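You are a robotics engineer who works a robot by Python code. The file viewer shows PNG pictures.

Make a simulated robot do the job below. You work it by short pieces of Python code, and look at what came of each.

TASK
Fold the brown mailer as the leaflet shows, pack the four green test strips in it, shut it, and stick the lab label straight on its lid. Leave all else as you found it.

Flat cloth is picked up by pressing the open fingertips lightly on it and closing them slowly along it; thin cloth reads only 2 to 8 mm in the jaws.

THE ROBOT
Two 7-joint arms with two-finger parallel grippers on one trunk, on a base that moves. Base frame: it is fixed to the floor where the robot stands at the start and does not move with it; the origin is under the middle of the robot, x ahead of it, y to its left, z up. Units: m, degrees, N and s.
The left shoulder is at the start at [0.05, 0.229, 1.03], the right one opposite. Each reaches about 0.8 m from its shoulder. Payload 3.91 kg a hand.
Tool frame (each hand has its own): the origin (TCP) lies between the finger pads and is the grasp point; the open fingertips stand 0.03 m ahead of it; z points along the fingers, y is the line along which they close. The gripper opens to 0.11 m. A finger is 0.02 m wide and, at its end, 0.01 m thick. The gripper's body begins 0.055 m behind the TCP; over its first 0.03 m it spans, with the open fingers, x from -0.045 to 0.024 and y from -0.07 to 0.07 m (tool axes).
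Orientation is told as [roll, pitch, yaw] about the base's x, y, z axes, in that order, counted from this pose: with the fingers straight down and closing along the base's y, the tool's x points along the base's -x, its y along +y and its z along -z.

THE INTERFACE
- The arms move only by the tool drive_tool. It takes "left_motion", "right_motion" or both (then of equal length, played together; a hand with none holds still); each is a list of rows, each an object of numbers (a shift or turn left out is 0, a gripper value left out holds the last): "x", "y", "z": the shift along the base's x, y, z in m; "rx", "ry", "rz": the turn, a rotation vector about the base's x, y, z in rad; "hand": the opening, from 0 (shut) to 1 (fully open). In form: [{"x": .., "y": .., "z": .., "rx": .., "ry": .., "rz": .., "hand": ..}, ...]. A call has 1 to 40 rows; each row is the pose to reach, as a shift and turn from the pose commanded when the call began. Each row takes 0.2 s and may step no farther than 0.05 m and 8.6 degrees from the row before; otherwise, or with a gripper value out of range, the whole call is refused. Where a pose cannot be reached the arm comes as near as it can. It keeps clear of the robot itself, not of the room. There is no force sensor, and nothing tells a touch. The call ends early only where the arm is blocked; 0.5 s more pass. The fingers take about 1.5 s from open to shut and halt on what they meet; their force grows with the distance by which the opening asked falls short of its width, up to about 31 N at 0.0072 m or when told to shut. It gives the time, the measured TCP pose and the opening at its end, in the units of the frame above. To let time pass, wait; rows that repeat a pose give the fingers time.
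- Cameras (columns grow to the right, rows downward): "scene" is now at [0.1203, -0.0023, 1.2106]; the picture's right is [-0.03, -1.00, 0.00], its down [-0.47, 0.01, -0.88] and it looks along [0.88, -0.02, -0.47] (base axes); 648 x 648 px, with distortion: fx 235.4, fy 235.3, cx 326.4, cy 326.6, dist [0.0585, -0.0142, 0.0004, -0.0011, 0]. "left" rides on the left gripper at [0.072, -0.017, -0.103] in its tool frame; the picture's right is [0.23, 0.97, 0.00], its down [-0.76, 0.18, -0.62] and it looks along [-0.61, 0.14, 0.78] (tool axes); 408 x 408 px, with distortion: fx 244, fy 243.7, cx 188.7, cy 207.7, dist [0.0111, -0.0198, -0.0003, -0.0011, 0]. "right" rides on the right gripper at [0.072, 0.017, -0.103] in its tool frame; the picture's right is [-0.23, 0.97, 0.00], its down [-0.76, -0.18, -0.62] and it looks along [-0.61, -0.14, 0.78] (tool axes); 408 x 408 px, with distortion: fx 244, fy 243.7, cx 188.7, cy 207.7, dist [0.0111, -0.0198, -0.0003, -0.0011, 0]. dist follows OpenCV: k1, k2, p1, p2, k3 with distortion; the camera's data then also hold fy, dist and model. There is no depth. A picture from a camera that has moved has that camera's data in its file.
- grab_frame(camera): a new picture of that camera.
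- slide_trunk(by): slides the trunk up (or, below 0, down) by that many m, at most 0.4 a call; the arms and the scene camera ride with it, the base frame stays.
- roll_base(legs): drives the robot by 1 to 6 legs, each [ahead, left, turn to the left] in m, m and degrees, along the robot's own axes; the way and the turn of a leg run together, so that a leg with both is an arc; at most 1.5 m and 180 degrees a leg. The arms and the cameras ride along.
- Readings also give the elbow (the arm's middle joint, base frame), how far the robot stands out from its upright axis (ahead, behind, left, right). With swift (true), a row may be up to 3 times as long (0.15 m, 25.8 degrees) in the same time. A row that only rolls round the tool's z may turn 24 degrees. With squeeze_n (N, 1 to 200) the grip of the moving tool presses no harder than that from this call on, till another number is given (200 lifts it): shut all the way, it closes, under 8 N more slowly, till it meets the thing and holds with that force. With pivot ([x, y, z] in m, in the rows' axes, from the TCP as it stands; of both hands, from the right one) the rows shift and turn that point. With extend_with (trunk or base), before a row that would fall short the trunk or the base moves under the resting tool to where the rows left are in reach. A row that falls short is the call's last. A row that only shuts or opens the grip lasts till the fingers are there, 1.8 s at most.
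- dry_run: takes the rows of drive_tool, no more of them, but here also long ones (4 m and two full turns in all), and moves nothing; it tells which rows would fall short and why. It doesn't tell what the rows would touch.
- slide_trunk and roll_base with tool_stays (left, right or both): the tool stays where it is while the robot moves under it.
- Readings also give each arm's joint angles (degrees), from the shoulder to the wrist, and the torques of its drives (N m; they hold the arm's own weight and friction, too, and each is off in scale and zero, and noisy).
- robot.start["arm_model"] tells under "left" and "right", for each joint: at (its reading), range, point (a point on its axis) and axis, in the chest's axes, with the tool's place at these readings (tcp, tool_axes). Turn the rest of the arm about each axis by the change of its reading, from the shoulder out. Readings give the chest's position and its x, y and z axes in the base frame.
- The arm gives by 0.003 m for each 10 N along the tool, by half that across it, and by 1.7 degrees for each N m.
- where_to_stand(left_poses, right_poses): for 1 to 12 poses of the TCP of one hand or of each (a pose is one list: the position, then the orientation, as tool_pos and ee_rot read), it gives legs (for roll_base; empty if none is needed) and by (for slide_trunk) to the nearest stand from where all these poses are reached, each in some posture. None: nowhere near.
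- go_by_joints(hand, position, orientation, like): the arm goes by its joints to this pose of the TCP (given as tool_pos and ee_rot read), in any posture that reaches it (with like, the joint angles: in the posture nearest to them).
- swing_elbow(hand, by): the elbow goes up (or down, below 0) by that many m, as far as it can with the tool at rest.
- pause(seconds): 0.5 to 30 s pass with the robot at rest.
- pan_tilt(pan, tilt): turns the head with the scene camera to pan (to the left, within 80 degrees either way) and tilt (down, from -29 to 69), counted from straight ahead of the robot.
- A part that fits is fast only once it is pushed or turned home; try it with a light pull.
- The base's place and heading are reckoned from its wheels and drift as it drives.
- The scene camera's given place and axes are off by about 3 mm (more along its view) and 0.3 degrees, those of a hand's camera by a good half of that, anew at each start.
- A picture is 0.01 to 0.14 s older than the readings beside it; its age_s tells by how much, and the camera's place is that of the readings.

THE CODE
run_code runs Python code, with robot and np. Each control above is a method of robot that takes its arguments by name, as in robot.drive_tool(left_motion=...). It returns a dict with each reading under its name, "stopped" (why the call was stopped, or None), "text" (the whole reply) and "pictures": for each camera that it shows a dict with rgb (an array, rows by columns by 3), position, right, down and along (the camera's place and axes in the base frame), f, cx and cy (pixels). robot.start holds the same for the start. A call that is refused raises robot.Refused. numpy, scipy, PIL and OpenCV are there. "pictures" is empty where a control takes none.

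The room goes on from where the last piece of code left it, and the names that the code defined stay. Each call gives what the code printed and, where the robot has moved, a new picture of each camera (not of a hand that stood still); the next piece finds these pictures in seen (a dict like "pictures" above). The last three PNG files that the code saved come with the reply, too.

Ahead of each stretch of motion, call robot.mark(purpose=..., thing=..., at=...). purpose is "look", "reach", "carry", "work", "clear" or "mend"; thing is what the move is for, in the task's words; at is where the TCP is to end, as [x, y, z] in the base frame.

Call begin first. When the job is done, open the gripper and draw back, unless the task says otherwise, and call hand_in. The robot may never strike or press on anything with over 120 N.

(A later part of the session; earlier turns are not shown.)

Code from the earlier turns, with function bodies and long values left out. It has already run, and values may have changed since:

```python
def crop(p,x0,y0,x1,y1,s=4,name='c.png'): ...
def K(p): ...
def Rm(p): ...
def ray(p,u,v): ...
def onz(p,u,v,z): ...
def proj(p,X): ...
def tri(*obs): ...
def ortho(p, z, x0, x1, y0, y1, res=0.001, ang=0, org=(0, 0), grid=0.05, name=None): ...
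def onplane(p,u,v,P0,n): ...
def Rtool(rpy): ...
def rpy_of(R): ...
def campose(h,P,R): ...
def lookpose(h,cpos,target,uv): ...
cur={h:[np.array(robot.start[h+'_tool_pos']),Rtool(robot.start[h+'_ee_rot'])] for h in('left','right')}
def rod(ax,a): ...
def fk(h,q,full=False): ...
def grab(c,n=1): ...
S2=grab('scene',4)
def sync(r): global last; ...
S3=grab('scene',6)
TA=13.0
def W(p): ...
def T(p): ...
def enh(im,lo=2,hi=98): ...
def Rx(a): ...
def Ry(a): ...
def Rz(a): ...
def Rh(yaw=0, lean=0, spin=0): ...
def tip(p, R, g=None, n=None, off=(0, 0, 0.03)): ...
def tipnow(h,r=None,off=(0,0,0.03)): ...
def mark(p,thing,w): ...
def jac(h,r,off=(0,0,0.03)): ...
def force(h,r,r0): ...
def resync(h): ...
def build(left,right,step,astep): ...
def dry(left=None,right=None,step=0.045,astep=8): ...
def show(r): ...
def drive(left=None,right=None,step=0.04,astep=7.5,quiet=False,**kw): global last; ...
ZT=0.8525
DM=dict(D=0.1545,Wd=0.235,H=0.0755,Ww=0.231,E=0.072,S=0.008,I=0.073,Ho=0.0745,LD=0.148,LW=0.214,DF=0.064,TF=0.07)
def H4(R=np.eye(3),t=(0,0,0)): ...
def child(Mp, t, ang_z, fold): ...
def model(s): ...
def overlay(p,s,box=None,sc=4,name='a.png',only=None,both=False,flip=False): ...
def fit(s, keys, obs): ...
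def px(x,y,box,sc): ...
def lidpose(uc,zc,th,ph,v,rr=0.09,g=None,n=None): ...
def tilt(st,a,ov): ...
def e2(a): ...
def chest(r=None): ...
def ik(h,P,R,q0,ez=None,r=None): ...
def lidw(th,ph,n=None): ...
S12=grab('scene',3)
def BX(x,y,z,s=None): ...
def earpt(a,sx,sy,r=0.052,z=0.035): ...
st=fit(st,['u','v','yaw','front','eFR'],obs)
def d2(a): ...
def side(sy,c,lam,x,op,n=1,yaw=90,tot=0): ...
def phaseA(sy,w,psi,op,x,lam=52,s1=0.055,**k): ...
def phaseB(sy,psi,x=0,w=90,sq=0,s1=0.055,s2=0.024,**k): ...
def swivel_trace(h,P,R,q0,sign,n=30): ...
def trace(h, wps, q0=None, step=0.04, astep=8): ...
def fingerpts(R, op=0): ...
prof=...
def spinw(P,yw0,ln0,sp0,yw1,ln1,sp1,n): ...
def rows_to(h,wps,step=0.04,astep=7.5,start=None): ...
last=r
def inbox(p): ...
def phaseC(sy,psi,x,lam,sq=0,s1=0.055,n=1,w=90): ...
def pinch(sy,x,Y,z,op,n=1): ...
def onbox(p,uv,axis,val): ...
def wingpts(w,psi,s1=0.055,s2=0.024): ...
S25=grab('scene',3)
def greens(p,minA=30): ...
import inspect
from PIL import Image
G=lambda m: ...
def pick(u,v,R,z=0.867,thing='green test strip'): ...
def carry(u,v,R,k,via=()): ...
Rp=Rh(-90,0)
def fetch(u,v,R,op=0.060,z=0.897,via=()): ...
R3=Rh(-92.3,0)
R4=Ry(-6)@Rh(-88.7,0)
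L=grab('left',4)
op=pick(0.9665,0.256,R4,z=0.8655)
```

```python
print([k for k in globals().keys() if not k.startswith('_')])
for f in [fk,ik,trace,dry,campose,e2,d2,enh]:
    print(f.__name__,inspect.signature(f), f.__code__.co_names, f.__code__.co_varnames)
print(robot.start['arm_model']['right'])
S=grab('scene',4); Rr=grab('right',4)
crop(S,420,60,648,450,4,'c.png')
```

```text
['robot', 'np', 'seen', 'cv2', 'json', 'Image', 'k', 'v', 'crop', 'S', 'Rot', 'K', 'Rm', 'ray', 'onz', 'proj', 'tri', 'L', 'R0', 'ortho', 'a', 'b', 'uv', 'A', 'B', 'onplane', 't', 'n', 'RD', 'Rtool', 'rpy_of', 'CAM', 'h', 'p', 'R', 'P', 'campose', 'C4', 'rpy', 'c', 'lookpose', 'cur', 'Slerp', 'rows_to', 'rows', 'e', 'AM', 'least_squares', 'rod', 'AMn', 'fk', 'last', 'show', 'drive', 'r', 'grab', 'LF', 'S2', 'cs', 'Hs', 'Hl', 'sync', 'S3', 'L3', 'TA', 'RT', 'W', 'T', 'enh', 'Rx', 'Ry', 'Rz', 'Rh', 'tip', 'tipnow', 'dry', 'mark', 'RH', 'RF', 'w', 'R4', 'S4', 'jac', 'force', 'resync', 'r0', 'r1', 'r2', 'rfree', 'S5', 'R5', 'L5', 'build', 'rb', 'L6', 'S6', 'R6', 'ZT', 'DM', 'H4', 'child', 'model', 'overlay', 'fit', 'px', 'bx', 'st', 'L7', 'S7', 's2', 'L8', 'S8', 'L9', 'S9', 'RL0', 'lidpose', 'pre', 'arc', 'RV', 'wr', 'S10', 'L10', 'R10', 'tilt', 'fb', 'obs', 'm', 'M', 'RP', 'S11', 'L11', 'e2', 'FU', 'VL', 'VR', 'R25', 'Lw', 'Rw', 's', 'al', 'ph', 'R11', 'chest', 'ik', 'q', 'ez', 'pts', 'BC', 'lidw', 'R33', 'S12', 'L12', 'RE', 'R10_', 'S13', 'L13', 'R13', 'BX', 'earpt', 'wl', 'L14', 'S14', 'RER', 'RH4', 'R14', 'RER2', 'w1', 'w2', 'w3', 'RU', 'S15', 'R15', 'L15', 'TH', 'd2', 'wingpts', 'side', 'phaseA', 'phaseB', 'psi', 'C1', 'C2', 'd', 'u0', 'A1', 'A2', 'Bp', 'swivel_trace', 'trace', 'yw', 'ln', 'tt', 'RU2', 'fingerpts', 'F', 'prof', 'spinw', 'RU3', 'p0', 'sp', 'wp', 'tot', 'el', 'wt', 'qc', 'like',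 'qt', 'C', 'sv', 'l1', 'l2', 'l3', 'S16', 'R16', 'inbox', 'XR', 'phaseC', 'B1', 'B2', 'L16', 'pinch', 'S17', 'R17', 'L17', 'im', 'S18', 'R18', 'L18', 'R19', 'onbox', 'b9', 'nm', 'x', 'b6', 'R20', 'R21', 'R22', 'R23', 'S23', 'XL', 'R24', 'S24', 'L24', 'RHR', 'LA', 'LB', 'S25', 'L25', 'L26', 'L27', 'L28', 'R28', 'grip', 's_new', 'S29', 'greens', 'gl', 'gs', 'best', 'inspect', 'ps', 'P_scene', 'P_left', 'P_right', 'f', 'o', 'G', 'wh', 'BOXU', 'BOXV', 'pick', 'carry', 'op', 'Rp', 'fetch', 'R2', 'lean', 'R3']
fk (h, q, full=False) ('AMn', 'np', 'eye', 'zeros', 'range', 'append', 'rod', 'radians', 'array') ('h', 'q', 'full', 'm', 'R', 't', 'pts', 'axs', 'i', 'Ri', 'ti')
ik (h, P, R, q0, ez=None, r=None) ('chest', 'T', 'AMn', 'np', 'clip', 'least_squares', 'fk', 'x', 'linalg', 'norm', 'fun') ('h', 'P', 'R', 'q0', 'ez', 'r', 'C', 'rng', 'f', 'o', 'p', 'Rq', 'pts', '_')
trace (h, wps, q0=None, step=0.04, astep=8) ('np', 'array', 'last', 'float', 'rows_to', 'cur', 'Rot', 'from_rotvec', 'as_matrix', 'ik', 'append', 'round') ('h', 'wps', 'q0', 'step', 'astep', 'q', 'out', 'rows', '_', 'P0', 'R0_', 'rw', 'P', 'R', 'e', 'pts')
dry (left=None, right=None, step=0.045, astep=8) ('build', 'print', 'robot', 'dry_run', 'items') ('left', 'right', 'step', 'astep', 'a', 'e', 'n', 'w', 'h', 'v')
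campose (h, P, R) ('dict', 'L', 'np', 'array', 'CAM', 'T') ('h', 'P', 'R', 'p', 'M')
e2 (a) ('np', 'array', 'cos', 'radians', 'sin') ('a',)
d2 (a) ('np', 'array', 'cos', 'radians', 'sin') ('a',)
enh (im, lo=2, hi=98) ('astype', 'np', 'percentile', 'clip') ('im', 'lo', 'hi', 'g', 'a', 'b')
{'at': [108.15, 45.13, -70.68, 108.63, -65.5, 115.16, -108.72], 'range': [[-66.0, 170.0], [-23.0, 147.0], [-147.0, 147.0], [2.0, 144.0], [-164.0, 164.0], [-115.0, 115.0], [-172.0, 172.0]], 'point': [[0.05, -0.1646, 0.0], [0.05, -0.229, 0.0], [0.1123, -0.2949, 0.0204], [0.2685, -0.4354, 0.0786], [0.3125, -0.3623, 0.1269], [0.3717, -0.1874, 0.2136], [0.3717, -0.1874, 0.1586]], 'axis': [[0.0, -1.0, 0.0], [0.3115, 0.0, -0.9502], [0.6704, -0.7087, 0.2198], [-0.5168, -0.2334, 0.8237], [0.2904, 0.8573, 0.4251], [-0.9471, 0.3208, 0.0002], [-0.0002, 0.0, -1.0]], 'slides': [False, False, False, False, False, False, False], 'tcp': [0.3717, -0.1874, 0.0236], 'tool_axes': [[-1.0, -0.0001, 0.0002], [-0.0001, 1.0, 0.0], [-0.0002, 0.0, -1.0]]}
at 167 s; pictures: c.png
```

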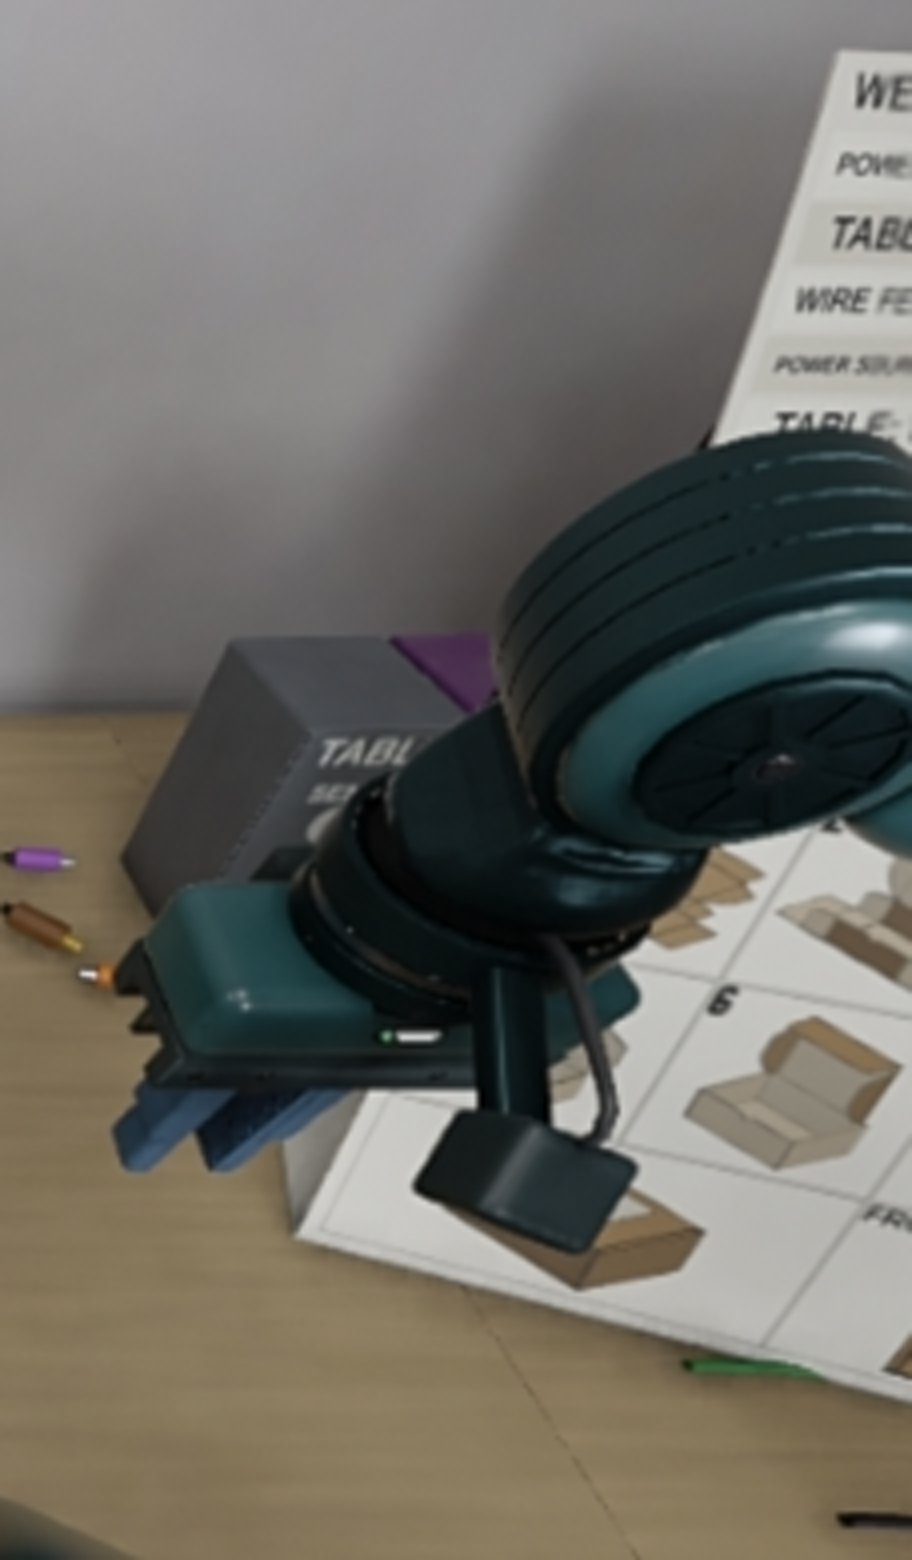

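```python
for nm in ['S2','S3','S4','S5','S12','S16','S23','S25','S29','S']:
    p=globals()[nm]; print(nm,np.round(T(p['position']),3),np.round(p['along'],2))
ims=[globals()[n]['rgb'] for n in ['S2','S3','S12']]
Image.fromarray(np.hstack(ims)).save('a.png')
ims=[globals()[n]['rgb'] for n in ['S23','S25','S29']]
Image.fromarray(np.hstack(ims)).save('b.png')
print(np.round(T(onz(S,420+300/4,60+1237/4,0.85)),3), np.round(T(onz(Rr,73,150,0.85)),3), np.round(T(onz(Rr,95,234,0.85)),3))
```

```text
S2 [ 0.117 -0.029  1.211] [ 0.88 -0.02 -0.47]
S3 [ 0.227 -0.149  1.35 ] [ 0.63  0.14 -0.77]
S4 [ 0.227 -0.148  1.346] [ 0.63  0.14 -0.77]
S5 [ 0.227 -0.148  1.35 ] [ 0.63  0.14 -0.77]
S12 [ 0.308 -0.149  1.35 ] [ 0.63  0.14 -0.76]
S16 [ 0.309 -0.149  1.34 ] [ 0.63  0.14 -0.76]
S23 [ 0.309 -0.149  1.342] [ 0.63  0.14 -0.76]
S25 [ 0.308 -0.149  1.34 ] [ 0.63  0.14 -0.76]
S29 [ 0.409 -0.081  1.348] [ 0.63  0.14 -0.77]
S [ 0.409 -0.082  1.347] [ 0.63  0.14 -0.77]
[ 0.694 -0.478  0.85 ] [ 0.694 -0.476  0.85 ] [ 0.875 -0.541  0.85 ]
at 167 s; pictures: a.png, b.png
```

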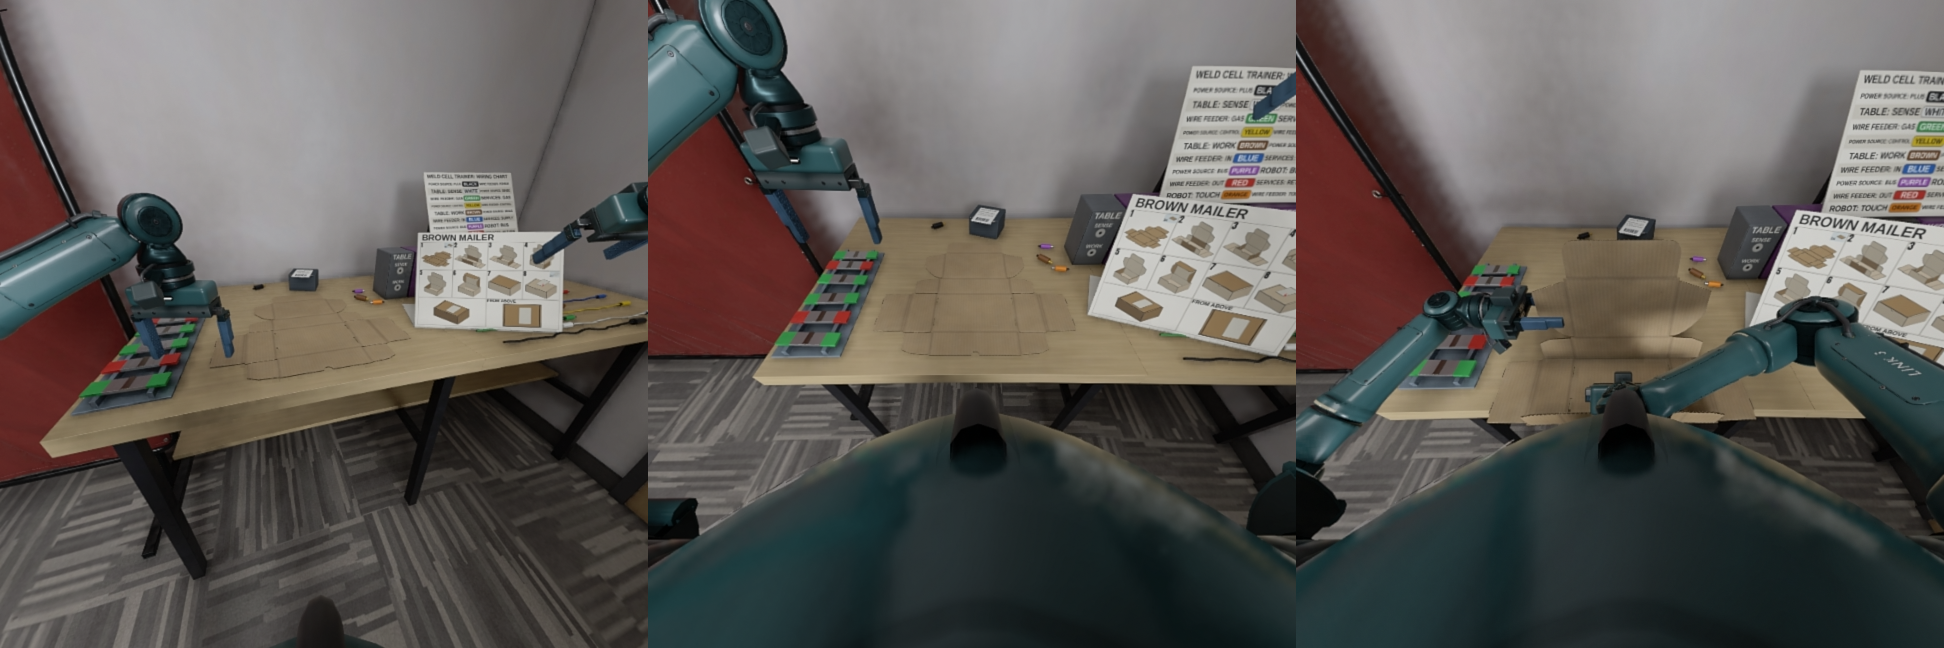

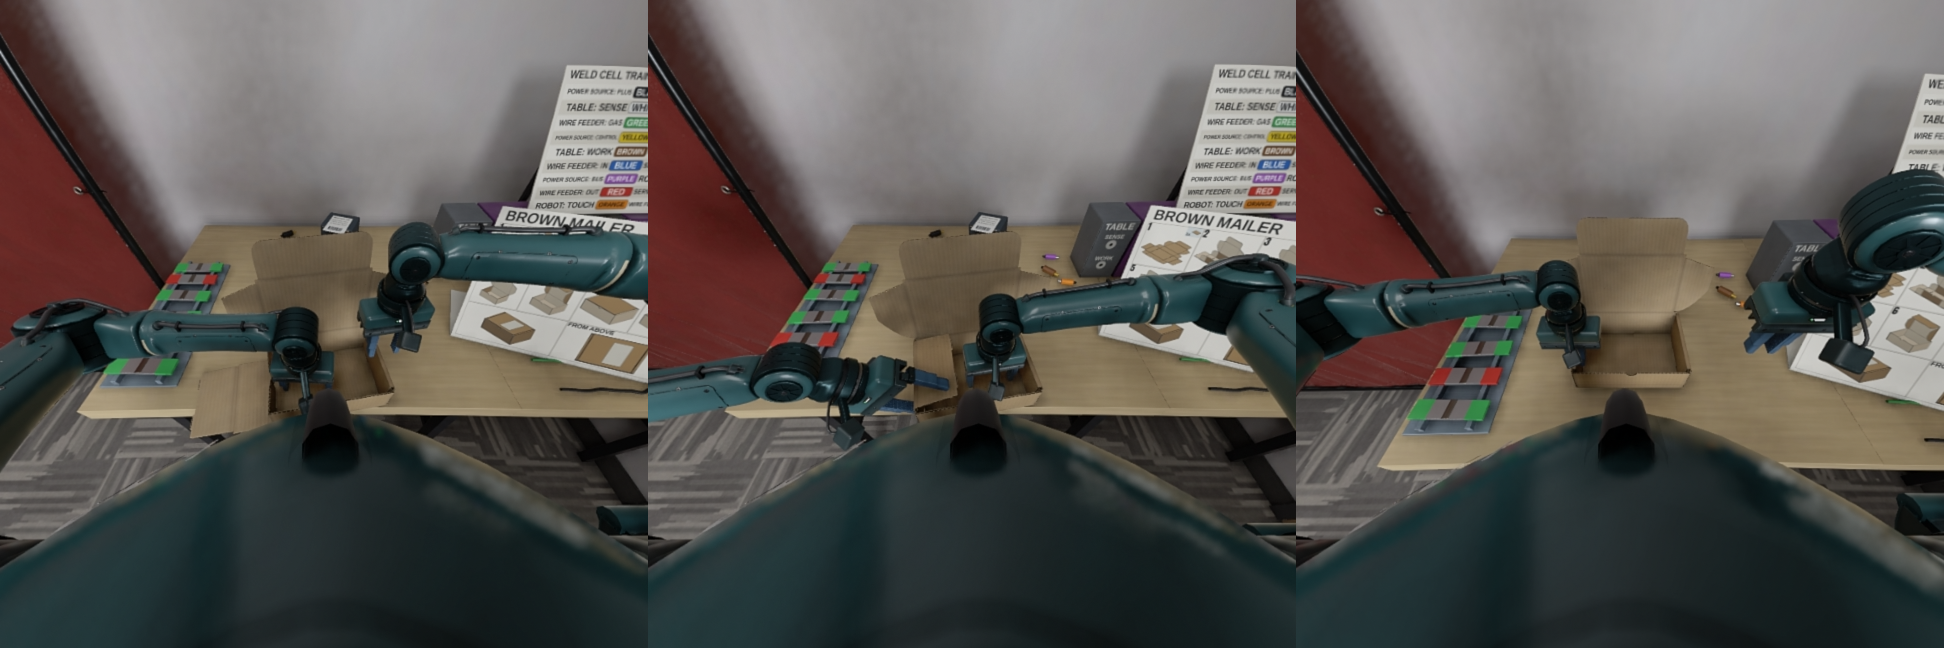

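```python
def t_(*o):
    r=tri(*o)
    return (np.round(T(r[0]),3),r[1]) if isinstance(r,tuple) else np.round(T(r),3)
try:
    print('leaflet TL',t_((S2,416.5,232.5),(S3,1131-648,194.5),(S12,1794-1296,210.5),(S25,1149-648,205)))
    print('leaflet BL',t_((S2,415,327),(S3,1088-648,316),(S,495,369.3)))
    print('grey front-left-top',t_((S2,388,249),(S3,1093-648,204),(S25,1107-648,218),(S,497,243)))
    print('grey back-left-top',t_((S3,1080-648,195),(S25,1088-648,203),(S,478,220)))
except Exception as e: print(e)
print(np.round(T(onz(S2,563,333,0.85)),3))
print(fk('right',last['right_joint angles'],True))
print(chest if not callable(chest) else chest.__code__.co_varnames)
```

```text
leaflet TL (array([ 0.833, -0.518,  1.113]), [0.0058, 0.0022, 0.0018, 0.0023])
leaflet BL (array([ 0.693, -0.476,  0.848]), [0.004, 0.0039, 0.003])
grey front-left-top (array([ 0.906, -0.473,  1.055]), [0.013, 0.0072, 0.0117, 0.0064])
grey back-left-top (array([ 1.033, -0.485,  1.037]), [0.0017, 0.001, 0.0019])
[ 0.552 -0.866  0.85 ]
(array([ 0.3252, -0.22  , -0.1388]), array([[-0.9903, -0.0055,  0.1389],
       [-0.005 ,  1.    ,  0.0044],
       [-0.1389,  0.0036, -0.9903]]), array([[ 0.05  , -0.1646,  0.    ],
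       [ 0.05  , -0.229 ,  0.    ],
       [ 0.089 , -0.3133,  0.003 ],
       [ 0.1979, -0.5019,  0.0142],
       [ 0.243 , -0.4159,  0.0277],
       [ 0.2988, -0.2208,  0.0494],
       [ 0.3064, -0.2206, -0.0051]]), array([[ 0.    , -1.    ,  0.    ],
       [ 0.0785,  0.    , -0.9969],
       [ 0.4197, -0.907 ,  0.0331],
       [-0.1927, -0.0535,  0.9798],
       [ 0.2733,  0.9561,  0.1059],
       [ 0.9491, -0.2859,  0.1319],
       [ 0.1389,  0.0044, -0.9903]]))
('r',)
at 167 s; pictures: none, as the robot has not moved
```

```python
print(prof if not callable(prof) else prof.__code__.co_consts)
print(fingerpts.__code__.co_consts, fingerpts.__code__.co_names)
def LF_(al,s=None,hx=None):
    s=s or st
    Rb=Rz(s['yaw']); a=np.radians(al); b=np.radians(s['back'])
    hx=DM['D']/2+DM['H']*np.cos(b) if hx is None else hx
    H=np.array([s['u'],s['v'],ZT])+Rb@np.array([hx,0,DM['H']*np.sin(b)])
    return H,Rb@np.array([-np.cos(a),0,np.sin(a)]),Rb@np.array([-np.sin(a),0,-np.cos(a)]),Rb@np.array([0,1,0.])
def sidepose(sy,al,r,n,Y,op=None,pitch=0,nr=None,s=None,hx=None):
    H,rh,nh,yh=LF_(al,s,hx); Yh=-sy*yh; p=np.radians(pitch)
    z=np.cos(p)*Yh-np.sin(p)*rh; x=np.cos(p)*rh+np.sin(p)*Yh
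    R=np.column_stack([x,np.cross(z,x),z])
    return tip(H+r*rh+n*nh+sy*0.107*yh+Y*Yh,R,None if op is None else G(op),nr)
sN=dict(st,v=0.0,u=0.722)
AL=100
Rpre=[tip((0.70,-0.235,1.06),Rh(30,20,-30),G(0.04)),sidepose(-1,AL,0.125,0.02,-0.085,0.055,pitch=35,s=sN),sidepose(-1,AL,0.12,-0.048,-0.08,0.055,pitch=22,s=sN)]
Rgo=[sidepose(-1,AL,0.115,-0.04,-0.038,0.055,pitch=0,s=sN),sidepose(-1,AL,0.115,0.0,0.0,0.055,s=sN),sidepose(-1,AL,0.115,0.008,0.024,0.02,s=sN),sidepose(-1,60,0.115,0.008,0.024,0.02,s=sN),sidepose(-1,20,0.115,0.008,0.024,0.02,s=sN),sidepose(-1,20,0.115,0.008,-0.04,0.03,s=sN)]
print(np.round(Rh(30,20,-30),2))
tr=trace('right',Rpre+Rgo)
for t_ in tr: print(t_)
dry(right=Rpre+Rgo)
```

```text
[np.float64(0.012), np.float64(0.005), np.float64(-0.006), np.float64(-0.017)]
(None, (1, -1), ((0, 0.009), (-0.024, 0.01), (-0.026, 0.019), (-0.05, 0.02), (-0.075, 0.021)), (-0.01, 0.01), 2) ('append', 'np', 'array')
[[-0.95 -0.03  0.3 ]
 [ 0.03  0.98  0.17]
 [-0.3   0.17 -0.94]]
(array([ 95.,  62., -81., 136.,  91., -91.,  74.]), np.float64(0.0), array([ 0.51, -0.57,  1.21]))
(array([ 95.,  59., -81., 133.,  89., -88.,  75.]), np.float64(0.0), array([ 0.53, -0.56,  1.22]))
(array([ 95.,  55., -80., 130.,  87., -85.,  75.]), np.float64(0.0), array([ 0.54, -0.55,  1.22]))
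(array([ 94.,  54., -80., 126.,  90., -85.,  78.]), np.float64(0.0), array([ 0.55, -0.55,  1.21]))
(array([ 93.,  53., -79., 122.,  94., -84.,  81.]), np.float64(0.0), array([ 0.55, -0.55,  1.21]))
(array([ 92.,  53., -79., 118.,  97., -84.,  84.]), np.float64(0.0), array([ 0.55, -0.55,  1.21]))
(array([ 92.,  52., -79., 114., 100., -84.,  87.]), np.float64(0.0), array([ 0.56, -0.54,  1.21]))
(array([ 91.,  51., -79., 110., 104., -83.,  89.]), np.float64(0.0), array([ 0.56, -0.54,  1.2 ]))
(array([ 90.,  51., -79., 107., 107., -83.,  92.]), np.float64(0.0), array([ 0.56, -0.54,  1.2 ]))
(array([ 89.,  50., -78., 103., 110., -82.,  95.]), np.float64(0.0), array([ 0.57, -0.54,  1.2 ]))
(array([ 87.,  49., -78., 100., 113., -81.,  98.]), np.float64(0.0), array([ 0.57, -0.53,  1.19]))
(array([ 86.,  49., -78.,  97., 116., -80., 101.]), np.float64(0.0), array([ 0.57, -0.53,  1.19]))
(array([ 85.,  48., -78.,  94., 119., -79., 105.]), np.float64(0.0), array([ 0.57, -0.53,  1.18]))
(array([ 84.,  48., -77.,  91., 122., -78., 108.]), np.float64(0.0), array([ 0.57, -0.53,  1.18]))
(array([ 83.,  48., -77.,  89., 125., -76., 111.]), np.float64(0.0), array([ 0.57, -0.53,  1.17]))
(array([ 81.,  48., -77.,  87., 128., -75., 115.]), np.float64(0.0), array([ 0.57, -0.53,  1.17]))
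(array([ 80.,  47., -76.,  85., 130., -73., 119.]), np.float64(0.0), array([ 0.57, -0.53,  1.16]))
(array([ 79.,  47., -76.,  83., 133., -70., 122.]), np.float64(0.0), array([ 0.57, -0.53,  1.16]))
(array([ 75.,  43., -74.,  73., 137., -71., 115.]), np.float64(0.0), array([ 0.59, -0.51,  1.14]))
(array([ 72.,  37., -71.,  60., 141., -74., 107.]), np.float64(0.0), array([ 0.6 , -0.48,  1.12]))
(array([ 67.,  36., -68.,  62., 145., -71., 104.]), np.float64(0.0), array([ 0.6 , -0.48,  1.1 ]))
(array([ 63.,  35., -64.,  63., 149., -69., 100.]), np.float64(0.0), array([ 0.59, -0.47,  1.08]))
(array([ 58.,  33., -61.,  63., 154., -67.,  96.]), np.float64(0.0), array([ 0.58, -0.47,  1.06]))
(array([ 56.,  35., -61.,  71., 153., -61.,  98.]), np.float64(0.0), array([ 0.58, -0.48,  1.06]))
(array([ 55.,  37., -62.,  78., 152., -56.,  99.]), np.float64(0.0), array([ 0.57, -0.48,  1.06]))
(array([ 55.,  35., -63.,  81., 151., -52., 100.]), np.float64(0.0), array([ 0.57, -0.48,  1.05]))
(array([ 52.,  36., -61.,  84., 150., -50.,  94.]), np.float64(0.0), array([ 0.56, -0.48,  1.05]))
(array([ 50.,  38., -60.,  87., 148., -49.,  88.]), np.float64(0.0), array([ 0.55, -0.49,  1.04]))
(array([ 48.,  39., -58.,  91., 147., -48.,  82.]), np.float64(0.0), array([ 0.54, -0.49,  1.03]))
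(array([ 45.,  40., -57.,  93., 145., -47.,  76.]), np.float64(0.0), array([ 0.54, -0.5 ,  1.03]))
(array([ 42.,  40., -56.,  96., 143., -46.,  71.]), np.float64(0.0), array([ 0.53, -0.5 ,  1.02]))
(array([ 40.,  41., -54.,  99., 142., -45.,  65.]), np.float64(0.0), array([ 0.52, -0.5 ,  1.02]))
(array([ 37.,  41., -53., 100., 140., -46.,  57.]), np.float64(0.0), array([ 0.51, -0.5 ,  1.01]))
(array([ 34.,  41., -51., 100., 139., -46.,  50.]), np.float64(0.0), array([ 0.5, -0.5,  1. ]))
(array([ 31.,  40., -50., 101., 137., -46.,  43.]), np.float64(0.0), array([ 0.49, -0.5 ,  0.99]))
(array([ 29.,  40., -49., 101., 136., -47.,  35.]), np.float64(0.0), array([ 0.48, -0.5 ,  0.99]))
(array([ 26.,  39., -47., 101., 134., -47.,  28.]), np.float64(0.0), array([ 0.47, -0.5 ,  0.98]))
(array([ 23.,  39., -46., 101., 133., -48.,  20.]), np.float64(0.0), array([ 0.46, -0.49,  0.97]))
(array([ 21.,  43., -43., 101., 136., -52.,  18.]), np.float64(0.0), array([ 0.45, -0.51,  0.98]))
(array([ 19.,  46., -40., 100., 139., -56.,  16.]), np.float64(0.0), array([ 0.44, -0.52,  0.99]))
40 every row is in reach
at 167 s; pictures: scene
```

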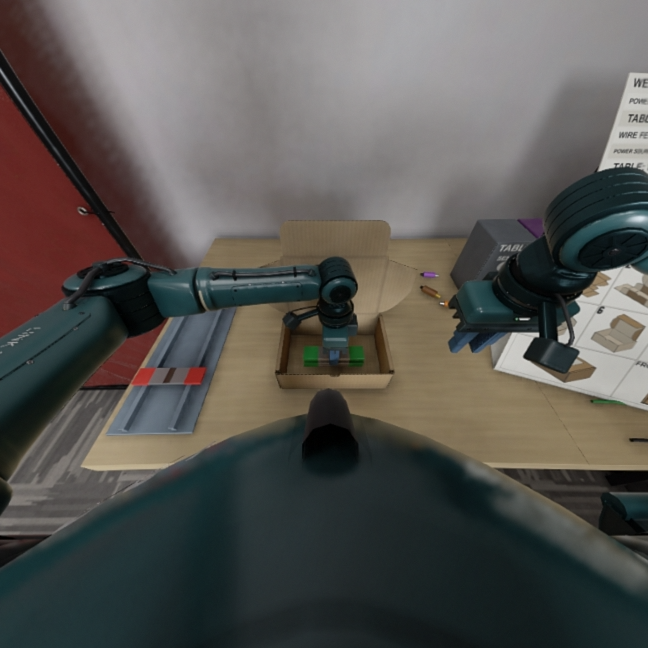

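```python
Lpre=[tip((0.722,0.09,0.945),Rp,G(0.04)),tip((0.725,0.125,0.985),Rh(-90,20),G(0.035)),tip((0.76,0.185,1.025),Rh(-90,55),G(0.03)),sidepose(1,AL,0.105,0.0,-0.08,0.03,pitch=15,s=sN)]
Lgo=[sidepose(1,AL,0.105,0,0.008,0.03,s=sN),sidepose(1,AL,0.105,0.012,-0.055,0.03,s=sN),sidepose(1,AL,0.105,0.07,0.0,0.03,s=sN)]
print(np.round(Rh(-90,55),2))
dry(left=[tip((0.722,0.1,0.887),Rp)]+Lpre+Lgo)
w=tip((0.722,0.098,0.887),Rp)
mark('clear','green test strip',tip((0.722,-0.1,0.887),Rp))
r=drive(left=[(None,None,G(0.054),1),tip((0.722,-0.096,0.889),Rp)],quiet=True)
mark('work','brown mailer',w)
r=drive(left=[tip((0.724,-0.012,0.888),Rp,nr:=None),tip((0.724,0.005,0.887),Rp,None,1),tip((0.724,0.10,0.887),Rp,None,5)])
```

```text
[[-0.    1.    0.  ]
 [ 0.57  0.   -0.82]
 [-0.82  0.   -0.57]]
12 left hand would fall short: row 8, 9, 10, 11, 12 (row 8: joint 7 at its end (1 is at the shoulder); short by 0.012 m and 34.0 degrees; another posture of the arm reaches the last pose; with extend_with the robot looks for a place from which the rows are in reach)
t 171.0 stopped None
  left tip [0.7215 0.0972 0.8876] cmd [0.724 0.1   0.887] open 0.0537 q [73.8, 46.7, -87.5, 110.1, 76.2, -84.6, -26.1] tau [10.84, 3.14, 4.62, 0.43, -0.32, -0.67, 0.04]
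  right tip [ 0.631  -0.3023  1.0308] cmd [ 0.6311 -0.3024  1.0307] open 0.0221 q [94.1, 65.2, -83.0, 138.6, 91.6, -93.3, 73.1] tau [7.86, -1.16, 4.69, -0.55, -0.01, -0.28, -0.2]
at 171 s; pictures: scene, left
```

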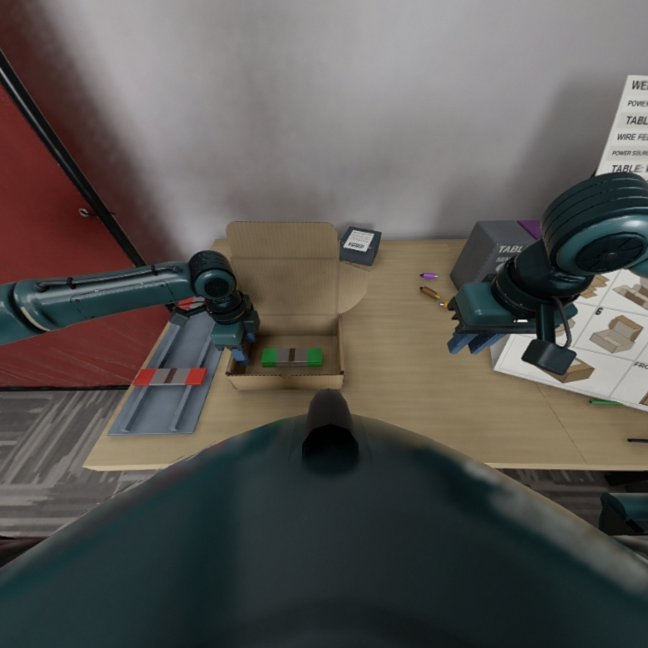

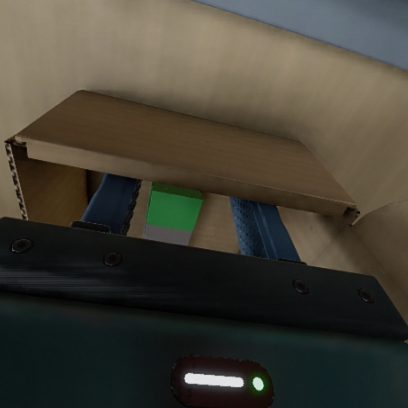

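```python
def sidepose(sy,al,r,n,Y,op=None,pitch=0,nr=None,s=None,hx=None):
    H,rh,nh,yh=LF_(al,s,hx); Yh=-sy*yh; p=np.radians(pitch)
    z=np.cos(p)*Yh-np.sin(p)*rh; x=np.cos(p)*rh+np.sin(p)*Yh
    if sy>0: x=-x
    R=np.column_stack([x,np.cross(z,x),z])
    return tip(H+r*rh+n*nh+sy*0.107*yh+Y*Yh,R,None if op is None else G(op),nr)
Lpre=[tip((0.722,0.092,0.90),Rp),tip((0.722,0.09,0.945),Rp,G(0.04)),tip((0.725,0.125,0.985),Rh(-90,20),G(0.035)),tip((0.76,0.185,1.025),Rh(-90,55),G(0.03)),sidepose(1,AL,0.105,0.0,-0.08,0.03,pitch=15,s=sN)]
Lgo=[sidepose(1,AL,0.105,0,0.008,0.03,s=sN),sidepose(1,AL,0.105,0.012,-0.055,0.03,s=sN),sidepose(1,AL,0.105,0.07,0.0,0.03,s=sN)]
dry(left=Lpre+Lgo)
for t_ in trace('left',Lpre+Lgo)[::2]: print(t_)
S=grab('scene',4)
st.update(u=0.722,v=0.0,lid=-7)
bx2=(200,205,390,405)
overlay(S,st,bx2,5,'a.png')
```

```text
20 every row is in reach
(array([ 75.,  46., -87., 110.,  78., -86., -25.]), np.float64(0.0), array([0.58, 0.35, 1.14]))
(array([ 79.,  46., -84., 112.,  83., -91., -24.]), np.float64(0.0), array([0.58, 0.36, 1.16]))
(array([ 78.,  57., -78., 113.,  92., -83., -35.]), np.float64(0.0), array([0.54, 0.4 , 1.17]))
(array([ 74.,  65., -73., 108., 105., -77., -50.]), np.float64(0.0), array([0.5 , 0.42, 1.17]))
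(array([ 69.,  70., -69., 100., 120., -74., -66.]), np.float64(0.0), array([0.47, 0.43, 1.16]))
(array([ 64.,  70., -65.,  89., 135., -76., -80.]), np.float64(0.0), array([0.47, 0.43, 1.16]))
(array([ 63.,  60., -64.,  69., 145., -85., -84.]), np.float64(0.0), array([0.51, 0.41, 1.13]))
(array([ 59.,  53., -61.,  61., 153., -85., -85.]), np.float64(0.0), array([0.53, 0.38, 1.11]))
(array([ 53.,  49., -59.,  68., 160., -77., -88.]), np.float64(0.0), array([0.53, 0.37, 1.08]))
(array([ 52.,  54., -58.,  63., 161., -85., -89.]), np.float64(0.0), array([0.52, 0.39, 1.09]))
(array([ 44.,  62., -56.,  88., 164., -69., -89.]), np.float64(0.0), array([0.47, 0.41, 1.1 ]))
at 171 s; pictures: scene, a.png
```

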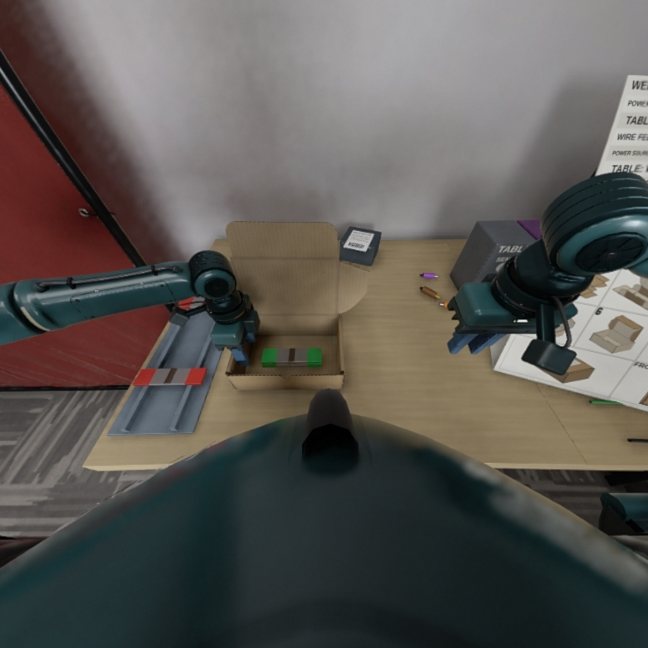

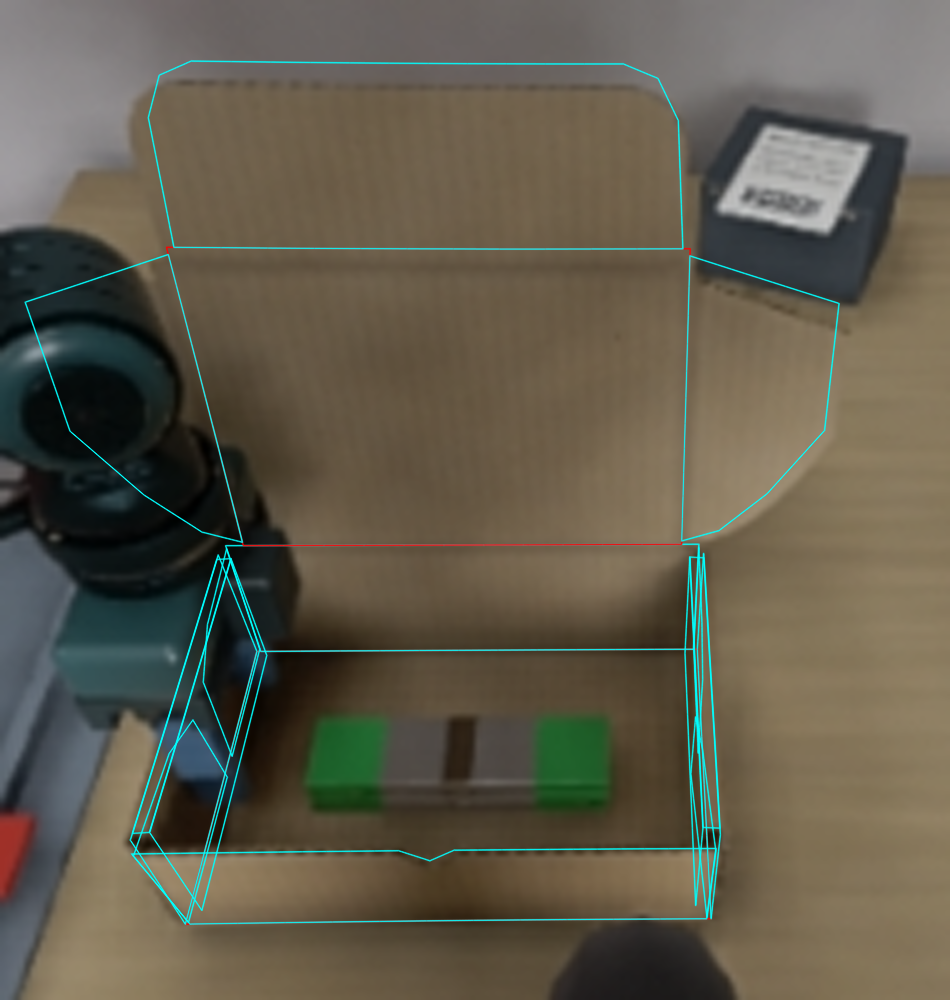

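```python
P_=lambda x,y: px(x,y,bx2,5)
obs=[(S,'dR',4,*P_(851,331)),(S,'lid',1,*P_(699,268)),(S,'lid',2,*P_(158,263)),(S,'base',0,*P_(714,921)),(S,'base',3,*P_(186,925)),(S,'front',3,*P_(431,864)),(S,'lid',0,*P_(686,548))]
s2=fit(st,['u','v','yaw','lid','back'],obs)
print(s2)
if isinstance(s2,tuple): s2=s2[0]
overlay(S,s2,bx2,5,'a.png')
Rr=grab('right',3); L=grab('left',3)
overlay(L,s2,(0,0,408,408),2,'b.png')
overlay(Rr,s2,(0,0,408,408),2,'c.png')
```

```text
{'u': 0.7208, 'v': -0.0016, 'yaw': -0.621, 'lid': -1.3857, 'back': 85.8628} res [-0.1 -1.3 -0.1  0.6  0.3  0.7 -0.3  0.5  0.1 -0.3 -0.  -0.2  0.1  0.2]
{'u': 0.7207672062874485, 'v': -0.0015698788284312893, 'yaw': -0.6210114118118215, 'front': 85.5, 'back': 85.86283672929812, 'lid': -1.3856893557888763, 'eBL': 92, 'eFL': 92, 'eBR': 90.58392278347543, 'eFR': 93.80936082783958, 'wR': 90, 'sR': 85, 'iR': 95, 'wL': 90, 'sL': 85, 'iL': 95}
at 171 s; pictures: a.png, b.png, c.png
```

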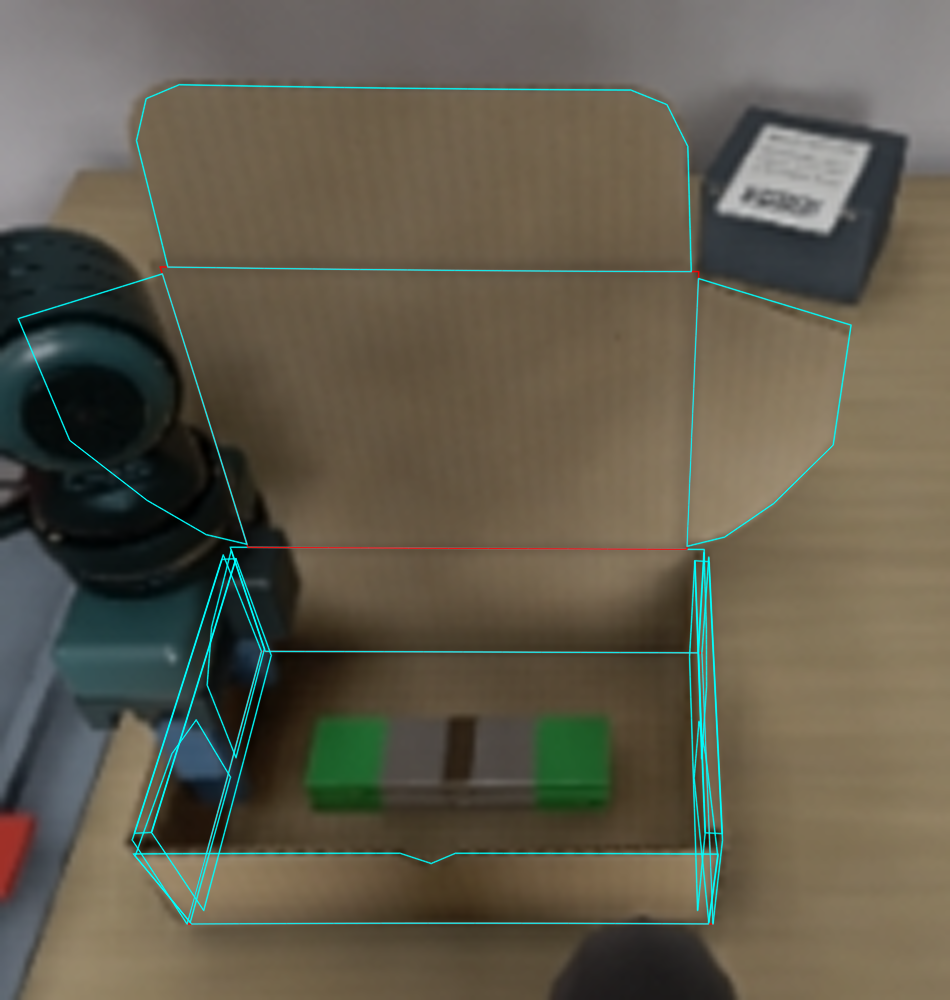

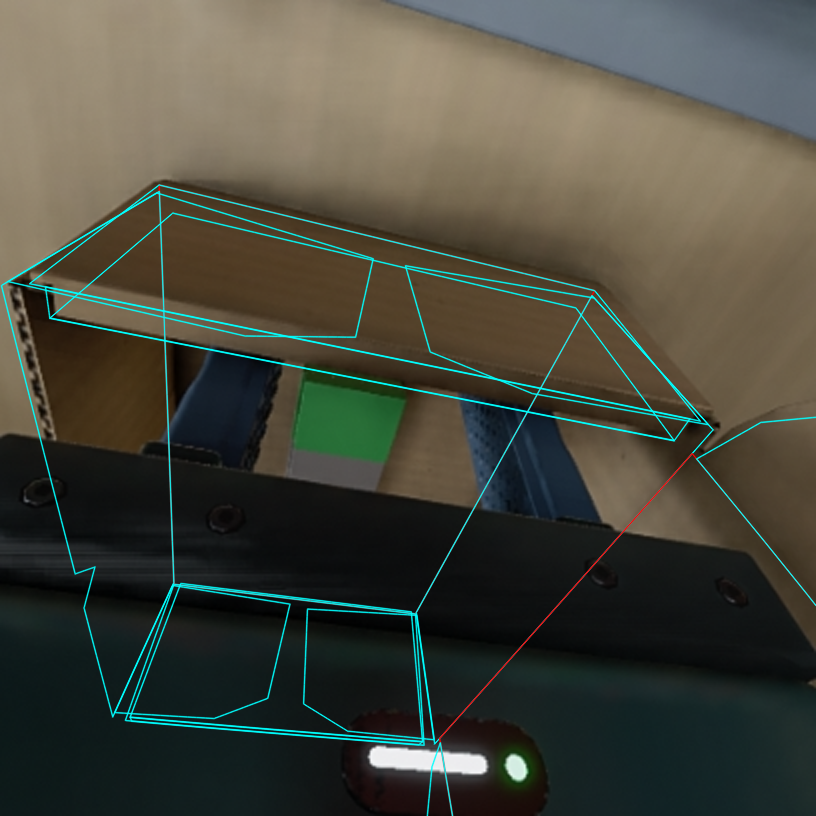

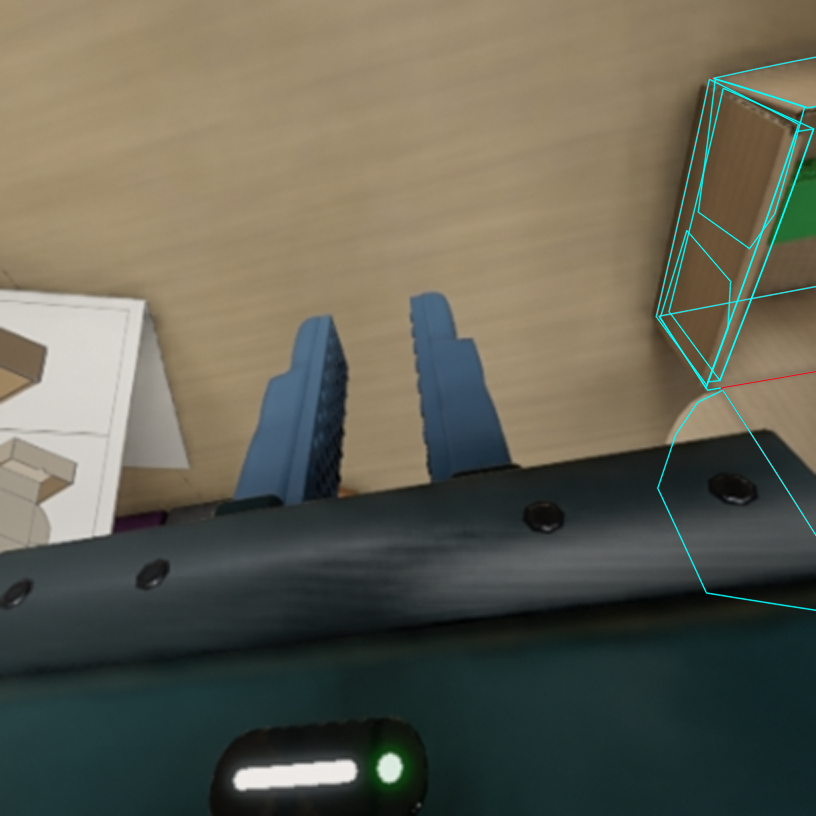

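```python
st=s2; AL=95.5
Lpre=[tip((0.722,0.092,0.90),Rp),tip((0.722,0.09,0.945),Rp,G(0.04)),tip((0.725,0.125,0.985),Rh(-90,20),G(0.035)),tip((0.76,0.187,1.025),Rh(-90,55),G(0.03)),sidepose(1,AL,0.105,0.0,-0.08,0.03,pitch=15)]
Rpre=[tip((0.70,-0.235,1.06),Rh(30,20,-30),G(0.04)),sidepose(-1,AL,0.125,0.02,-0.088,0.055,pitch=35),sidepose(-1,AL,0.122,-0.053,-0.082,0.055,pitch=22)]
mark('reach','brown mailer',Lpre[-1])
r=drive(left=Lpre,right=Rpre)
print(T(r['left_elbow']),T(r['right_elbow']))
```

```text
t 176.0 stopped None
  left tip [0.8133 0.1812 1.0343] cmd [0.8155 0.1844 1.0323] open 0.0297 q [62.3, 56.7, -64.4, 63.0, 151.4, -87.2, -88.7] tau [12.54, 4.57, 5.28, 1.28, 0.89, -0.02, 0.04]
  right tip [ 0.8645 -0.1934  1.0429] cmd [ 0.8659 -0.1922  1.0442] open 0.0549 q [70.6, 40.8, -69.5, 67.3, 140.0, -70.0, 105.4] tau [14.65, 1.42, 5.99, 2.22, 0.95, -0.12, -0.23]
[0.5216 0.3954 1.1179] [ 0.5857 -0.4968  1.1262]
at 176 s; pictures: scene, right, left
```

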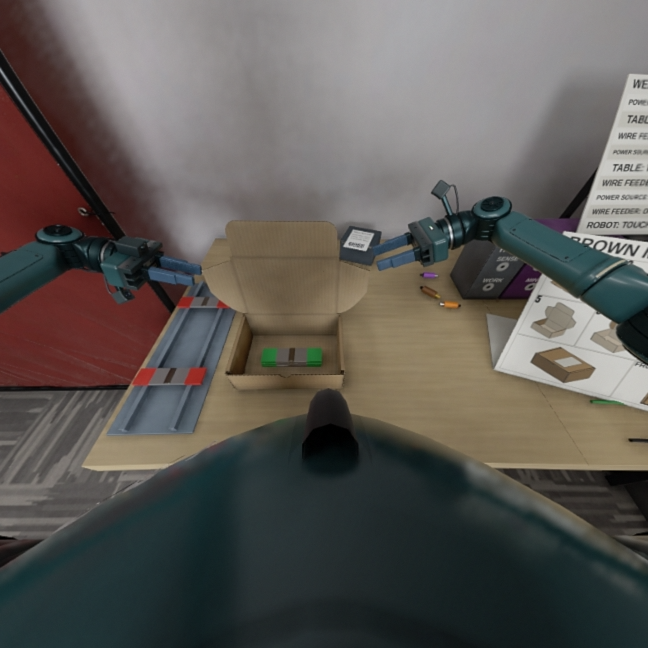

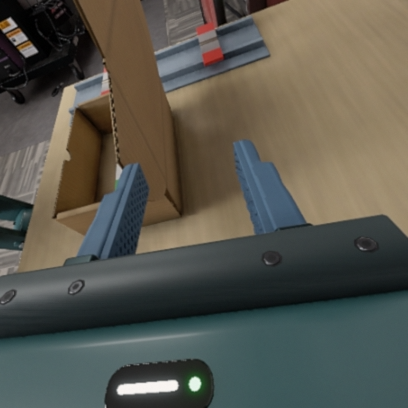

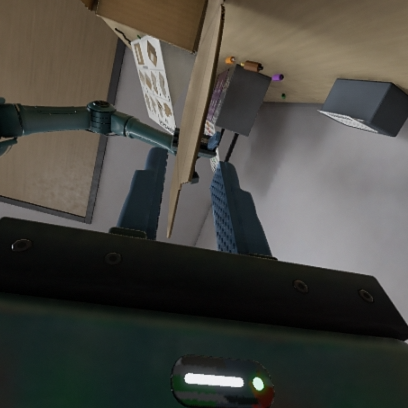

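```python
S=grab('scene',4);Rr=grab('right',3); L=grab('left',3)
SL0,LL0=S,L
overlay(L,st,(60,0,300,260),4,'b.png',only=['lid','dL','dR','tuck','back','wL'])
overlay(Rr,st,(30,0,270,260),4,'c.png',only=['lid','dL','dR','tuck','back','wR','front'])
crop(L,305,60,408,150,8,'a.png')
print(cur['left'][0]-np.array(last['left_tool_pos']),cur['right'][0]-np.array(last['right_tool_pos']))
```

```text
[ 0.0014  0.0036 -0.0019] [0.0012 0.0016 0.0013]
at 176 s; pictures: b.png, c.png, a.png
```

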